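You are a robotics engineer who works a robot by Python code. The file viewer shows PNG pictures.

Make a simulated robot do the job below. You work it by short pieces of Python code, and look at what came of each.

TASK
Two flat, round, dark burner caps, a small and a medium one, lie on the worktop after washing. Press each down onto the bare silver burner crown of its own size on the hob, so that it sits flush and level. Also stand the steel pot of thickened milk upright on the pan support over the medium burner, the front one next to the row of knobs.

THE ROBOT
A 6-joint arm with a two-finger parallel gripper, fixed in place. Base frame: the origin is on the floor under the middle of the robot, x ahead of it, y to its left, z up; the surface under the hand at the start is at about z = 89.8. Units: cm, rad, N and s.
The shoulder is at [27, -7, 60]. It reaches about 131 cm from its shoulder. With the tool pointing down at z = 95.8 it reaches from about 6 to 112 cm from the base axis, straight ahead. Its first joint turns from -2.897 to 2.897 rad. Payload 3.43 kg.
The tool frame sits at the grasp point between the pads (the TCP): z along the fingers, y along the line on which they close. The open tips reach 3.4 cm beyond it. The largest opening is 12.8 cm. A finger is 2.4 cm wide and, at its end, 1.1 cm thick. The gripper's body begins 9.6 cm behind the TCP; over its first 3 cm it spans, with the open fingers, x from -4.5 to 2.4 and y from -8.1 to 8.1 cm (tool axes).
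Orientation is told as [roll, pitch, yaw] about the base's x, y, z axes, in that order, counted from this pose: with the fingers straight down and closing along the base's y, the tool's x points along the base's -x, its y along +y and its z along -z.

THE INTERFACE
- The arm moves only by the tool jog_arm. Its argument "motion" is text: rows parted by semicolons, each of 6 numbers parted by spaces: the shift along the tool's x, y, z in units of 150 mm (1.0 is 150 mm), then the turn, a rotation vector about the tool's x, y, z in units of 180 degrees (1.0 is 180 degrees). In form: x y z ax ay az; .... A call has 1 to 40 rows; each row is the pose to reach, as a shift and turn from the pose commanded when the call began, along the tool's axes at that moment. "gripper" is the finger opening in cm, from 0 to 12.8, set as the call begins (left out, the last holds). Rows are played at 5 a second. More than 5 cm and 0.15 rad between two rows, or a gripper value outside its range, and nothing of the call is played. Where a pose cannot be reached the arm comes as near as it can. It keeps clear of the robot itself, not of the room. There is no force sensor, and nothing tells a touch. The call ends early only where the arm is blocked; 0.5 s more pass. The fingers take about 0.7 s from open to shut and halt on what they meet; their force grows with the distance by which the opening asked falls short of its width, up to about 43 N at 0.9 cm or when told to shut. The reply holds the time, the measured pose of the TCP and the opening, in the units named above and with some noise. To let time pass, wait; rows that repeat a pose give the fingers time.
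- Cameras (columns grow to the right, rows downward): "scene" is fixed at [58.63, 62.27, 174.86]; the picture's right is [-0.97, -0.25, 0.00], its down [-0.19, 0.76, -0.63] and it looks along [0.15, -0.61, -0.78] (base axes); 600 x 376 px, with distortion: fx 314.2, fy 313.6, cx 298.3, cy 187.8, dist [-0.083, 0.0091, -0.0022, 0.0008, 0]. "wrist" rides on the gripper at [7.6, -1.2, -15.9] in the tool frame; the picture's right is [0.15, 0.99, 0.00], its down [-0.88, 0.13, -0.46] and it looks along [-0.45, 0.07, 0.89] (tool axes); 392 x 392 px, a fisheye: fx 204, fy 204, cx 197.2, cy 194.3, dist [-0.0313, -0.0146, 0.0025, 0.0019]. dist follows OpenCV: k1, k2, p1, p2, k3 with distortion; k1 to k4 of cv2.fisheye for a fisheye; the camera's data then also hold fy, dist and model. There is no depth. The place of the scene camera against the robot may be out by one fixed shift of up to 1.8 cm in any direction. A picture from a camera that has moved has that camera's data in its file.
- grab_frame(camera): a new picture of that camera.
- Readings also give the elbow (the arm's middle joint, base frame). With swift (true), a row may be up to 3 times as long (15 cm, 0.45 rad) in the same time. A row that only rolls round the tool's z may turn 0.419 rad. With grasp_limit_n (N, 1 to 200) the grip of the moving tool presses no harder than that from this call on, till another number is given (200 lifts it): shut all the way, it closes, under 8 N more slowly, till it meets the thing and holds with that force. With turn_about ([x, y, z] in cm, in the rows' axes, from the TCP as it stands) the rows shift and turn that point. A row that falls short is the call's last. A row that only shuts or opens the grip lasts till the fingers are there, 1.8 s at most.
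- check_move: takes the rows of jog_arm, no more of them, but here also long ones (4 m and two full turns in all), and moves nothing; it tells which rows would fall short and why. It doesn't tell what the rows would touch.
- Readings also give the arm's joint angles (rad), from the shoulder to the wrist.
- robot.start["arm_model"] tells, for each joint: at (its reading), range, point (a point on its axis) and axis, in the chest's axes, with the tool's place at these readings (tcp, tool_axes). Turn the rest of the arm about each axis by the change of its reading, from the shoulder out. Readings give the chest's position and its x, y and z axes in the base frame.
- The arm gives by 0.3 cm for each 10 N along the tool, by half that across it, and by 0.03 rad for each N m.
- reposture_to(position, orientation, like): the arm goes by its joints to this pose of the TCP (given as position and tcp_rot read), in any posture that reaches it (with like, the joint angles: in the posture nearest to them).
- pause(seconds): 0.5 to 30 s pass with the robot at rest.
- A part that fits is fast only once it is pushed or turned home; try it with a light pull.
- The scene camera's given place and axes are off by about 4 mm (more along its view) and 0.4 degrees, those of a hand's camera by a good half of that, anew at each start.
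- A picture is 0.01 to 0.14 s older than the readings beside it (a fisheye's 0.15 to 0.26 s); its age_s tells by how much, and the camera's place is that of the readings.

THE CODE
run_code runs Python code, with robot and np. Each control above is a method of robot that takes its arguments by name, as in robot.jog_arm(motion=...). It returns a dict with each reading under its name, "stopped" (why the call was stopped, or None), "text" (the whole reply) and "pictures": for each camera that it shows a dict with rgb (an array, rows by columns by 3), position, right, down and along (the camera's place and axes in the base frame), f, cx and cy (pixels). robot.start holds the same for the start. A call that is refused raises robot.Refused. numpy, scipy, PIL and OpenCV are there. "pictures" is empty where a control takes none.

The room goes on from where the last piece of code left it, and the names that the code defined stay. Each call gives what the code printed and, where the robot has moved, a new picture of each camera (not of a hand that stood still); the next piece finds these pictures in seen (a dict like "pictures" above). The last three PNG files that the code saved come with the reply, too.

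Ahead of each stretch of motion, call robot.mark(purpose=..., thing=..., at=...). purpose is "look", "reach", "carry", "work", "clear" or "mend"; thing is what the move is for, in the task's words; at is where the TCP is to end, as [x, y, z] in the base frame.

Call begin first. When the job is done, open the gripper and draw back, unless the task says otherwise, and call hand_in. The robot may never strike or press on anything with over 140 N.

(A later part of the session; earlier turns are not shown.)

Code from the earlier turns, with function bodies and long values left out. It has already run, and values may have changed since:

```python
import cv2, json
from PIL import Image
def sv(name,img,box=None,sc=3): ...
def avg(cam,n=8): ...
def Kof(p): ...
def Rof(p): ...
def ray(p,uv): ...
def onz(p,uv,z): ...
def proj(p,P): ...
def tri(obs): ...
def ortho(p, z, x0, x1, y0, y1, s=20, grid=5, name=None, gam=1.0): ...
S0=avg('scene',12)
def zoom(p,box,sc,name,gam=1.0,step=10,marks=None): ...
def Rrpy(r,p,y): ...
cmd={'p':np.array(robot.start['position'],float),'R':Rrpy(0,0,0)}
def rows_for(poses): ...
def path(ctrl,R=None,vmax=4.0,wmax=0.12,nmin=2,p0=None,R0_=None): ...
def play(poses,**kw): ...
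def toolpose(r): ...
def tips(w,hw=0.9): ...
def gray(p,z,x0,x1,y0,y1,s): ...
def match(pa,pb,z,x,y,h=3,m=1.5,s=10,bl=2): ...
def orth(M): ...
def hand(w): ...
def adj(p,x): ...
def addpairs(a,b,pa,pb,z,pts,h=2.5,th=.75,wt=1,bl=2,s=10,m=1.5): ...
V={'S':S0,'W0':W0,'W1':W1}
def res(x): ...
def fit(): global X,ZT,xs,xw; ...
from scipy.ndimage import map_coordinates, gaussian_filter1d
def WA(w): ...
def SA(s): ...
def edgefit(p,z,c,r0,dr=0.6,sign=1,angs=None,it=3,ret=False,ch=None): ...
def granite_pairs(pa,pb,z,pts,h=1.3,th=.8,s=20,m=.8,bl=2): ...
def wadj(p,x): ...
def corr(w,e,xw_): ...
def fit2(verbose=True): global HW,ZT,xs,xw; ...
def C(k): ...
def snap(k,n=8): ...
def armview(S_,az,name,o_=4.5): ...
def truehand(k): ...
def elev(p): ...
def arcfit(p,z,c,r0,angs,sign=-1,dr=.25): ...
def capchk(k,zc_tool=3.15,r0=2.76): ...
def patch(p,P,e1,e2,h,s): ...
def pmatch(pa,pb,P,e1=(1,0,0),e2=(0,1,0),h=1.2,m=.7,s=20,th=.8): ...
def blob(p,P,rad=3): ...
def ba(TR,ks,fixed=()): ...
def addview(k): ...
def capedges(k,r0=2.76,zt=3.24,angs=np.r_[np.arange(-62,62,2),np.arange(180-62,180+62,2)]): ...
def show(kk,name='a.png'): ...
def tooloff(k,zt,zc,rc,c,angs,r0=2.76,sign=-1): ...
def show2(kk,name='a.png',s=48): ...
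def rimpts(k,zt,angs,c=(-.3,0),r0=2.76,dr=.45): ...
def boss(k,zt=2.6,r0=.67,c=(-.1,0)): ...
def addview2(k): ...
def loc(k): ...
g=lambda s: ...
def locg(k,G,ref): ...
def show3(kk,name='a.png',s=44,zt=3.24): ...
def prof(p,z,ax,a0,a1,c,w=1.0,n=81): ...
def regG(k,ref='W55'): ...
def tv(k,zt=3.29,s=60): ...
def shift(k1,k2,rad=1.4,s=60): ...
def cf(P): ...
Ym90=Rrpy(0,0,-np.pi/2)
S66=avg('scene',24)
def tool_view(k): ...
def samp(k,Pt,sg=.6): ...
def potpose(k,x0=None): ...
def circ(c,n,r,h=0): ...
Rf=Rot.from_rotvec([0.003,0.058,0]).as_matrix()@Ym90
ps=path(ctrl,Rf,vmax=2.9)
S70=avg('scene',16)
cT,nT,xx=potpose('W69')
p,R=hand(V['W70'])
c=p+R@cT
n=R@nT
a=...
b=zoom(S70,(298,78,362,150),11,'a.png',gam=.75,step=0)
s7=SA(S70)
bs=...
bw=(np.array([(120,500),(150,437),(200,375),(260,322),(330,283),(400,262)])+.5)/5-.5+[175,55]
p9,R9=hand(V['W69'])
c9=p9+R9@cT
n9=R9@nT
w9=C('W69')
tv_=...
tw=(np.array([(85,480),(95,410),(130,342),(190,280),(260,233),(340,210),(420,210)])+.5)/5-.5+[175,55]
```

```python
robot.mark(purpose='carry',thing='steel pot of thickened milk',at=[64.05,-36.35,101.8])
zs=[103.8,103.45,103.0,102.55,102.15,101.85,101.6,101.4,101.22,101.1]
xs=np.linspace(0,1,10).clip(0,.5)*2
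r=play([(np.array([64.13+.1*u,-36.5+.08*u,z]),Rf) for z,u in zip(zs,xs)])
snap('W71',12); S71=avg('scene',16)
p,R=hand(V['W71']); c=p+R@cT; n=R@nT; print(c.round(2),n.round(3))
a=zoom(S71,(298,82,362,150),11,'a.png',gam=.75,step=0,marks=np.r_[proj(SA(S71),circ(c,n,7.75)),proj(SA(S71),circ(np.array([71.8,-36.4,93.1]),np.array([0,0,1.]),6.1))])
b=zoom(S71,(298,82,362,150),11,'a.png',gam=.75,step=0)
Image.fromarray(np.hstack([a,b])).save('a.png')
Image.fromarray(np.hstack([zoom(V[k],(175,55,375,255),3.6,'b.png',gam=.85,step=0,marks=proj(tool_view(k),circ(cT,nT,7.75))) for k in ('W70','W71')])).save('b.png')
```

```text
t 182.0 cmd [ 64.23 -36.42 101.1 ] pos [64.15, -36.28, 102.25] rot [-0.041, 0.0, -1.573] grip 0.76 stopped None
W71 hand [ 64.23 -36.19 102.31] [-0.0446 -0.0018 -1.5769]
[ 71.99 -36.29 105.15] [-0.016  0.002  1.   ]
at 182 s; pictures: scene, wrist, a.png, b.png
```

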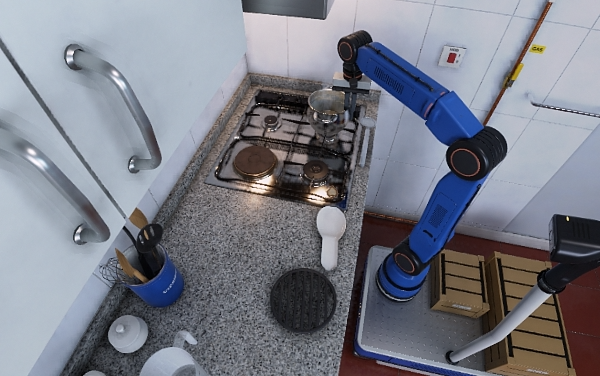

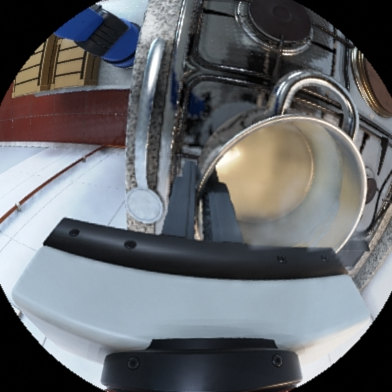

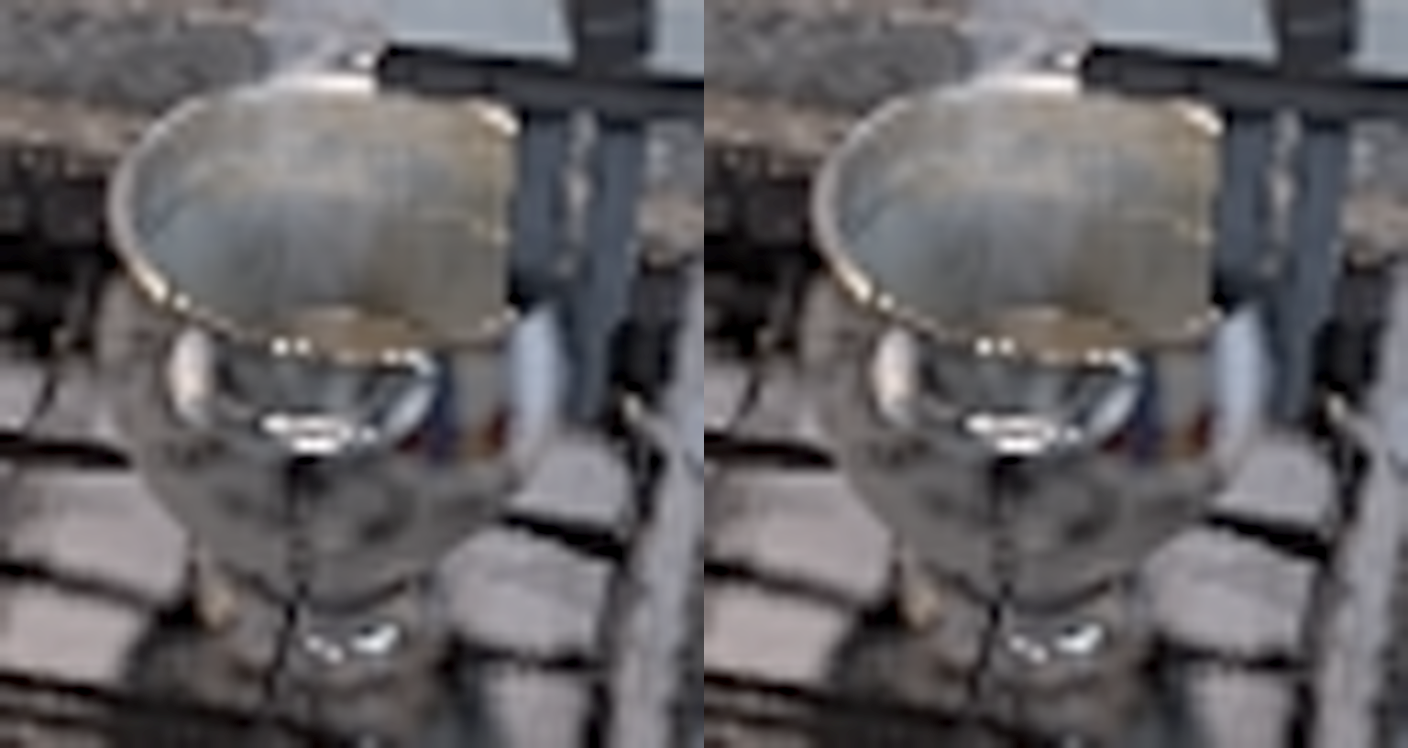

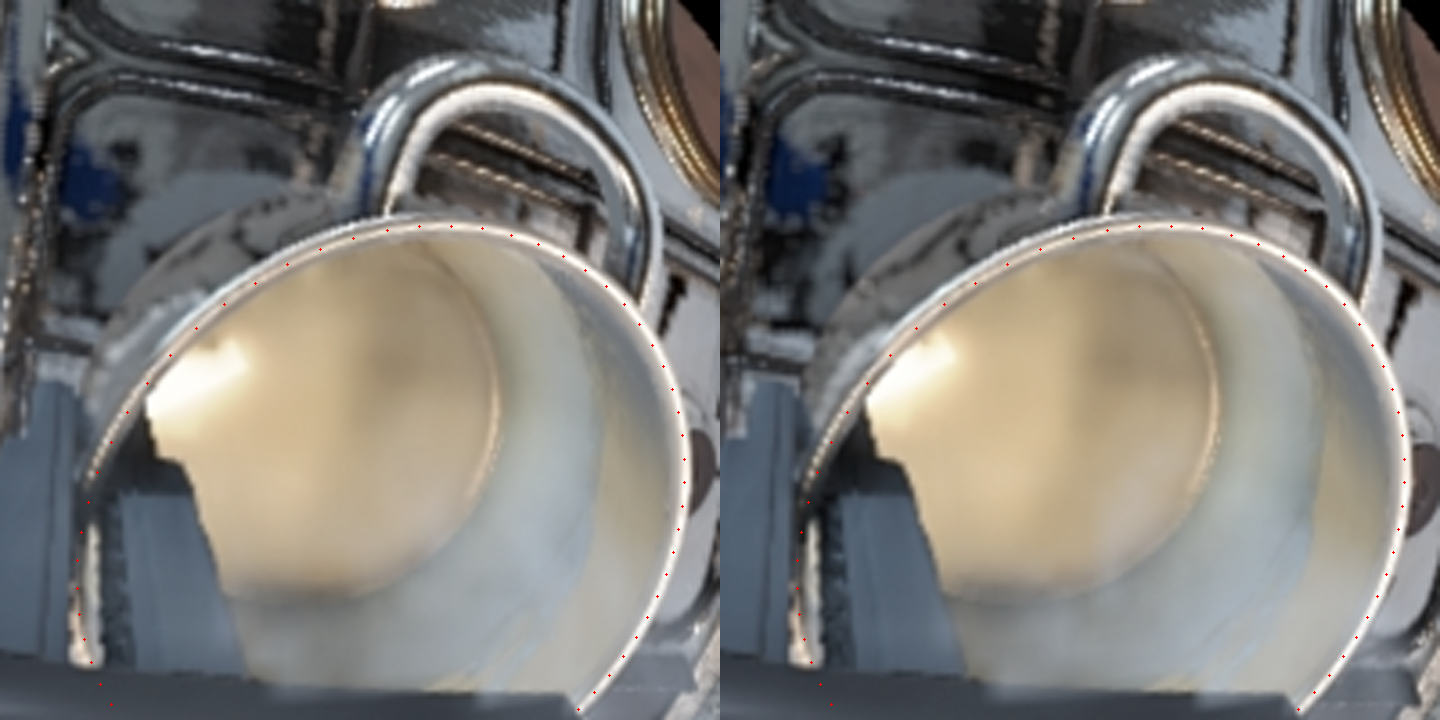

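```python
robot.mark(purpose='clear',thing='steel pot of thickened milk',at=[56,-34,113])
r=play(path([(64.2,-36.42,101.85)],vmax=.4,nmin=2))
hold=[(cmd['p'].copy(),cmd['R'])]*4
up=path([(64.35,-36.42,108),(64.4,-36.42,112.5),(62,-36,113),(56,-34,113)],Ym90,vmax=2.2)
print(np.array([p for p,R in up]).round(1))
print(robot.check_move(motion=rows_for(hold+up))['text'])
```

```text
t 182.8 cmd [ 64.2  -36.42 101.85] pos [64.19, -36.29, 102.27] rot [-0.048, 0.002, -1.575] grip 0.76 stopped None
[[ 64.2 -36.4 102.1]
 [ 64.2 -36.4 103.3]
 [ 64.2 -36.4 105.3]
 [ 64.2 -36.4 107.4]
 [ 63.8 -36.3 109.5]
 [ 62.9 -36.1 111.3]
 [ 61.2 -35.6 112.5]
 [ 59.3 -35.  112.9]
 [ 57.3 -34.4 113. ]
 [ 56.2 -34.1 113. ]
 [ 56.  -34.  113. ]]
every row is in reach
at 183 s; pictures: scene, wrist
```

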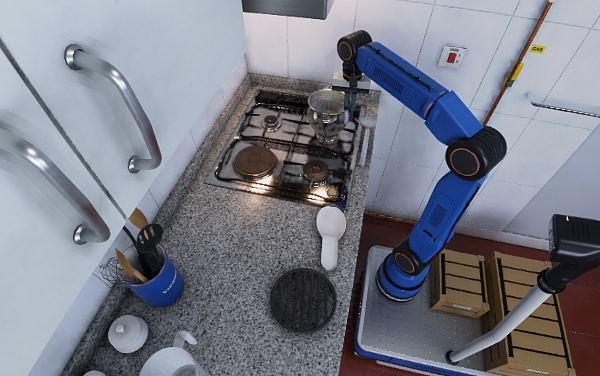

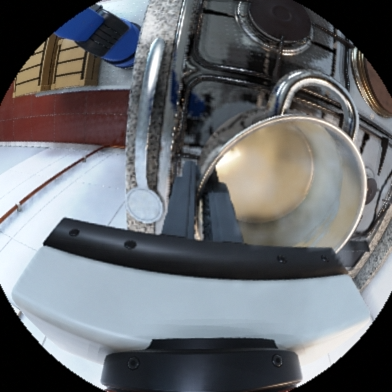

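```python
r=play(hold[:3]+up,gripper=4.2)
snap('W72',16); S72=avg('scene',24)
w=C('W72')
Image.fromarray(cv2.resize(V['W72']['rgb'],(1100,1100),interpolation=cv2.INTER_CUBIC)).save('a.png')
Image.fromarray(np.hstack([zoom(s,(235,75,385,215),4.6,'b.png',gam=.75,step=0) for s in (S0,S72)])).save('b.png')
ortho(w,105.1,58,86,-50,-22,30,grid=2,gam=.85,name='c.png');
```

```text
t 186.9 cmd [ 56. -34. 113.] pos [55.92, -33.87, 113.28] rot [-0.003, -0.003, -1.572] grip 4.16 stopped None
W72 hand [ 56.06 -33.96 113.3 ] [-0.0022 -0.0037 -1.5745]
at 187 s; pictures: scene, wrist, a.png, b.png, c.png
```

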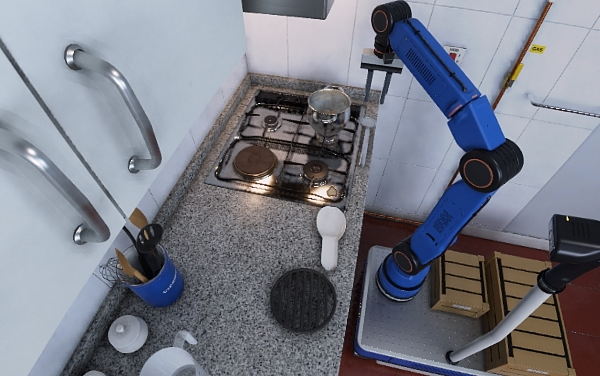

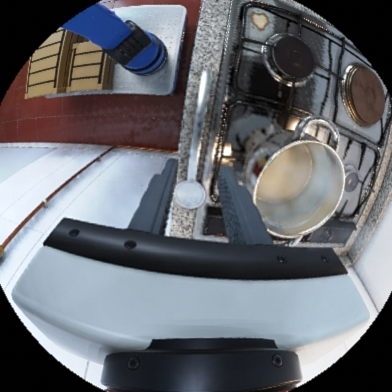

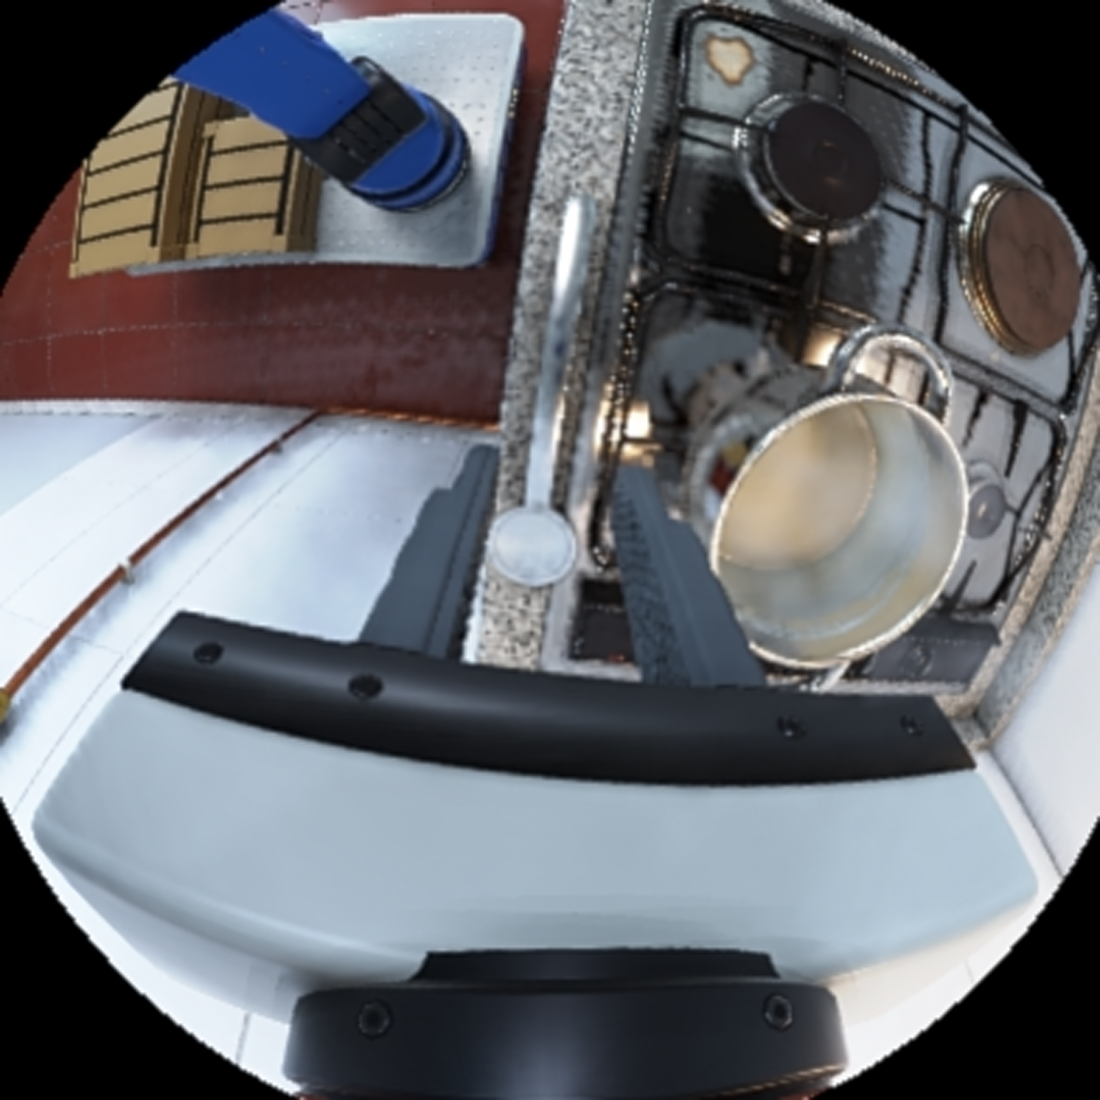

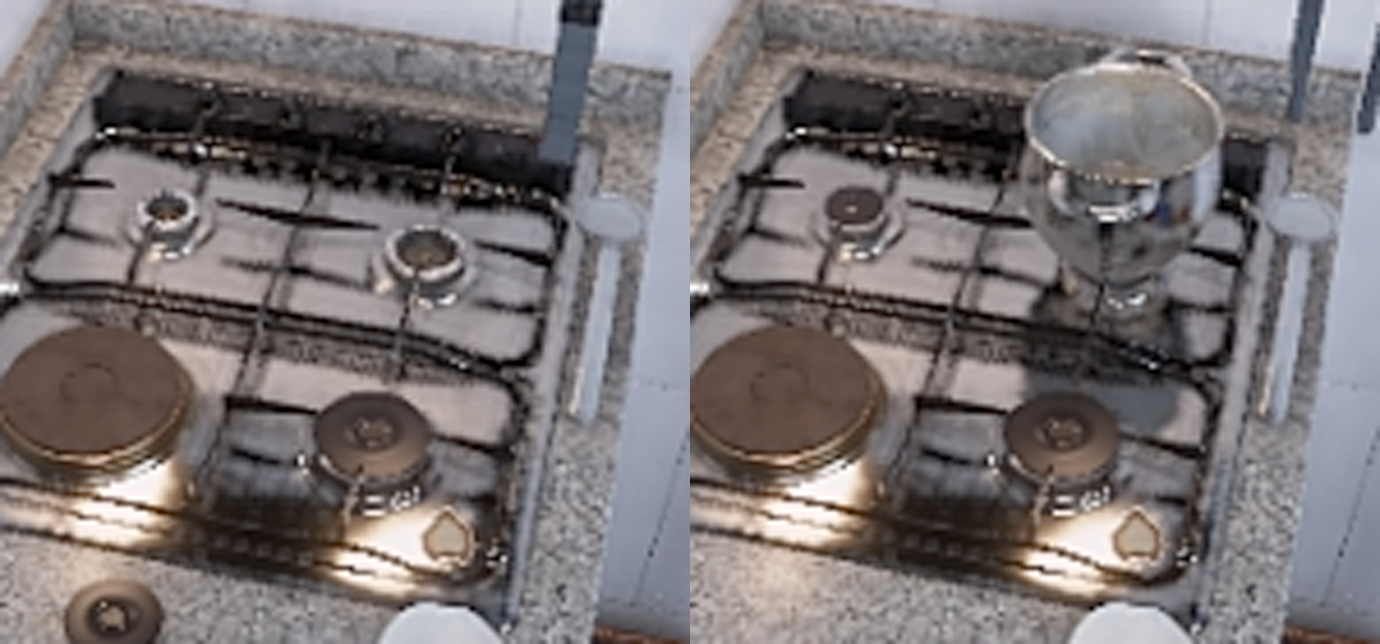

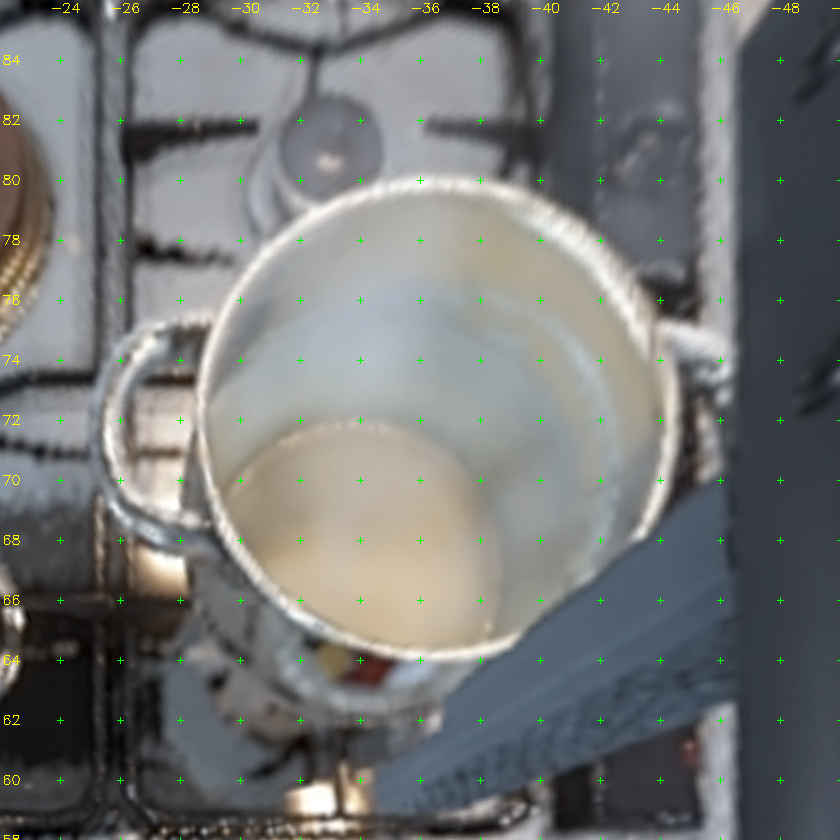

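```python
Image.fromarray(np.vstack([cv2.resize(s['rgb'],None,fx=1.8,fy=1.8,interpolation=cv2.INTER_CUBIC) for s in (S0,S72)])).save('a.png')
Image.fromarray(np.hstack([zoom(s,(250,103,295,143),12,'b.png',gam=.7,step=0) for s in (S66,S72)])).save('b.png')
g=w['rgb'].astype(float).mean(2); E=[]
for a in np.radians(np.r_[-100:190:4]):
    rr=np.linspace(7.3,8.3,41); P=np.c_[72+rr*np.cos(a),-36.6+rr*np.sin(a),np.full(41,105.1)]; uv=proj(w,P)
    E.append(P[map_coordinates(g,[uv[:,1],uv[:,0]],order=3).argmax()])
print('rim',cf(np.array(E)))
```

```text
rim (array([ 71.98, -36.38,   7.78]), np.float64(0.113))
at 187 s; pictures: a.png, b.png
```

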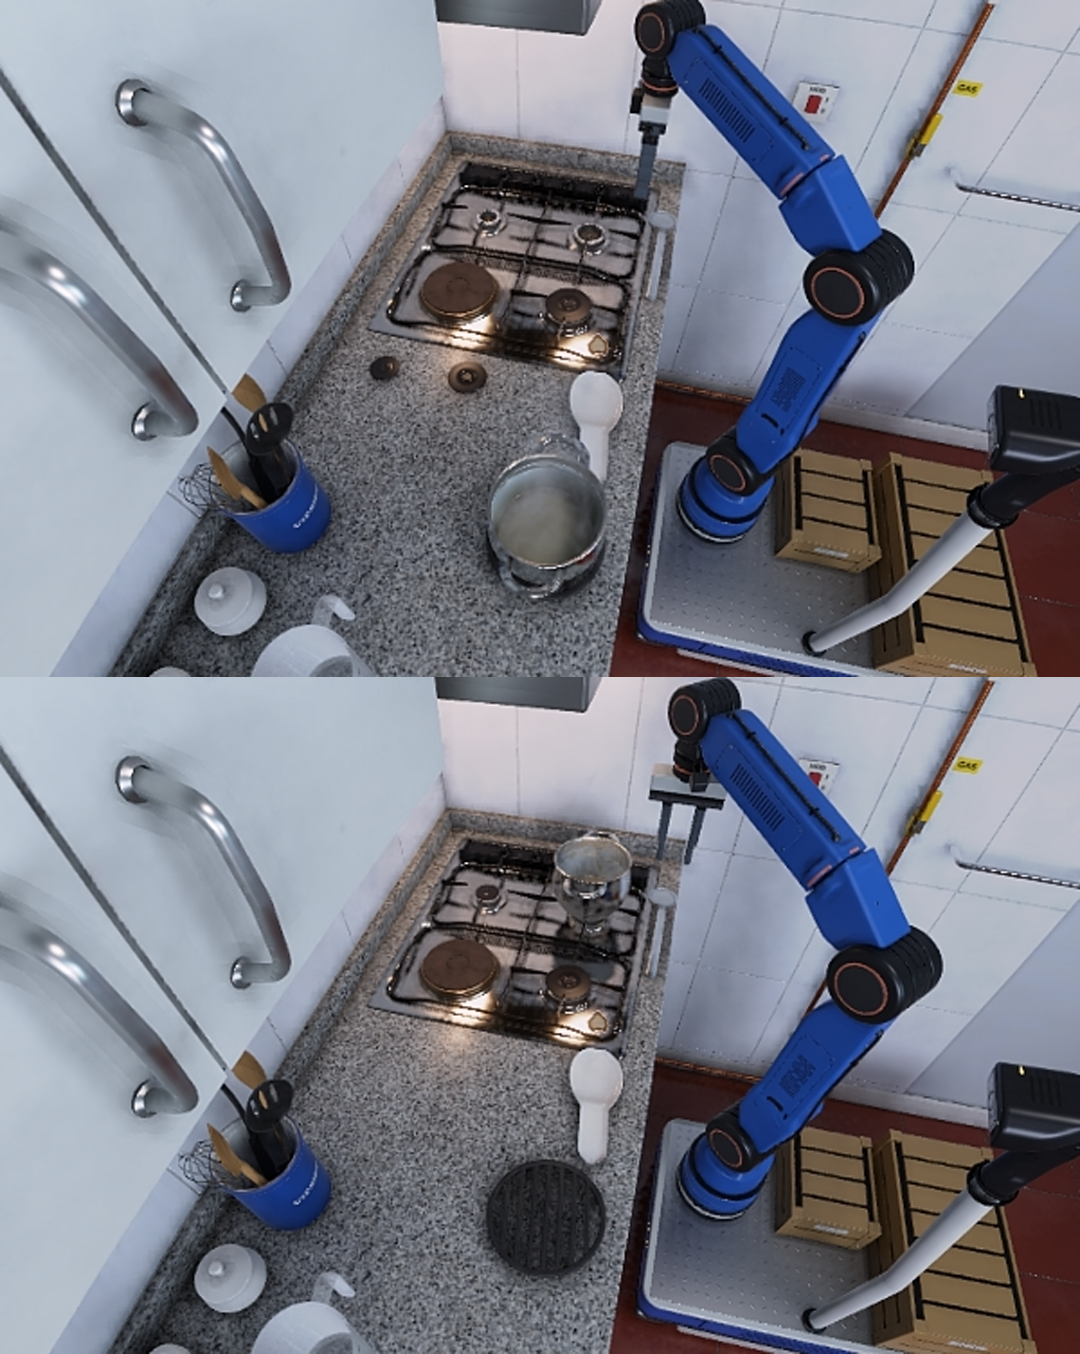

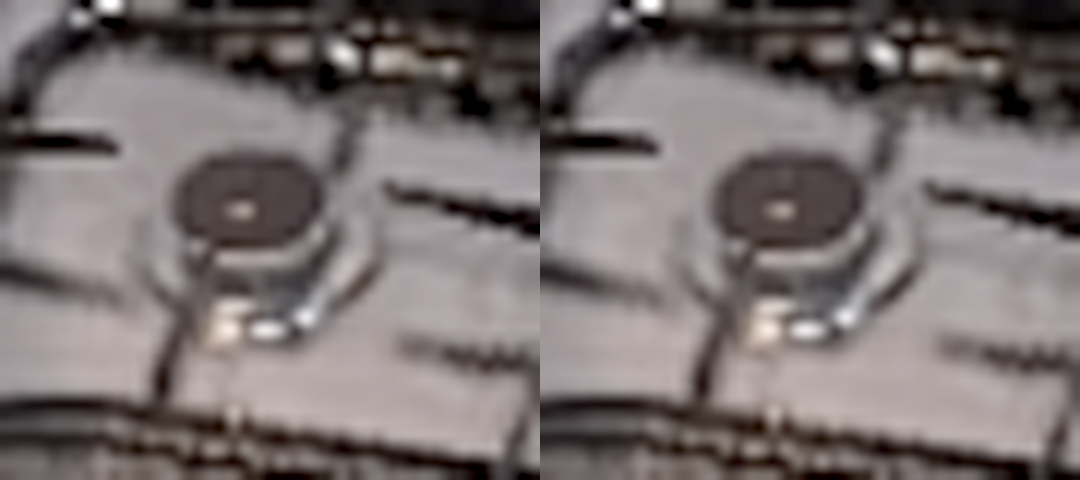

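Request:
hand_in()

```text
Handed in.
```

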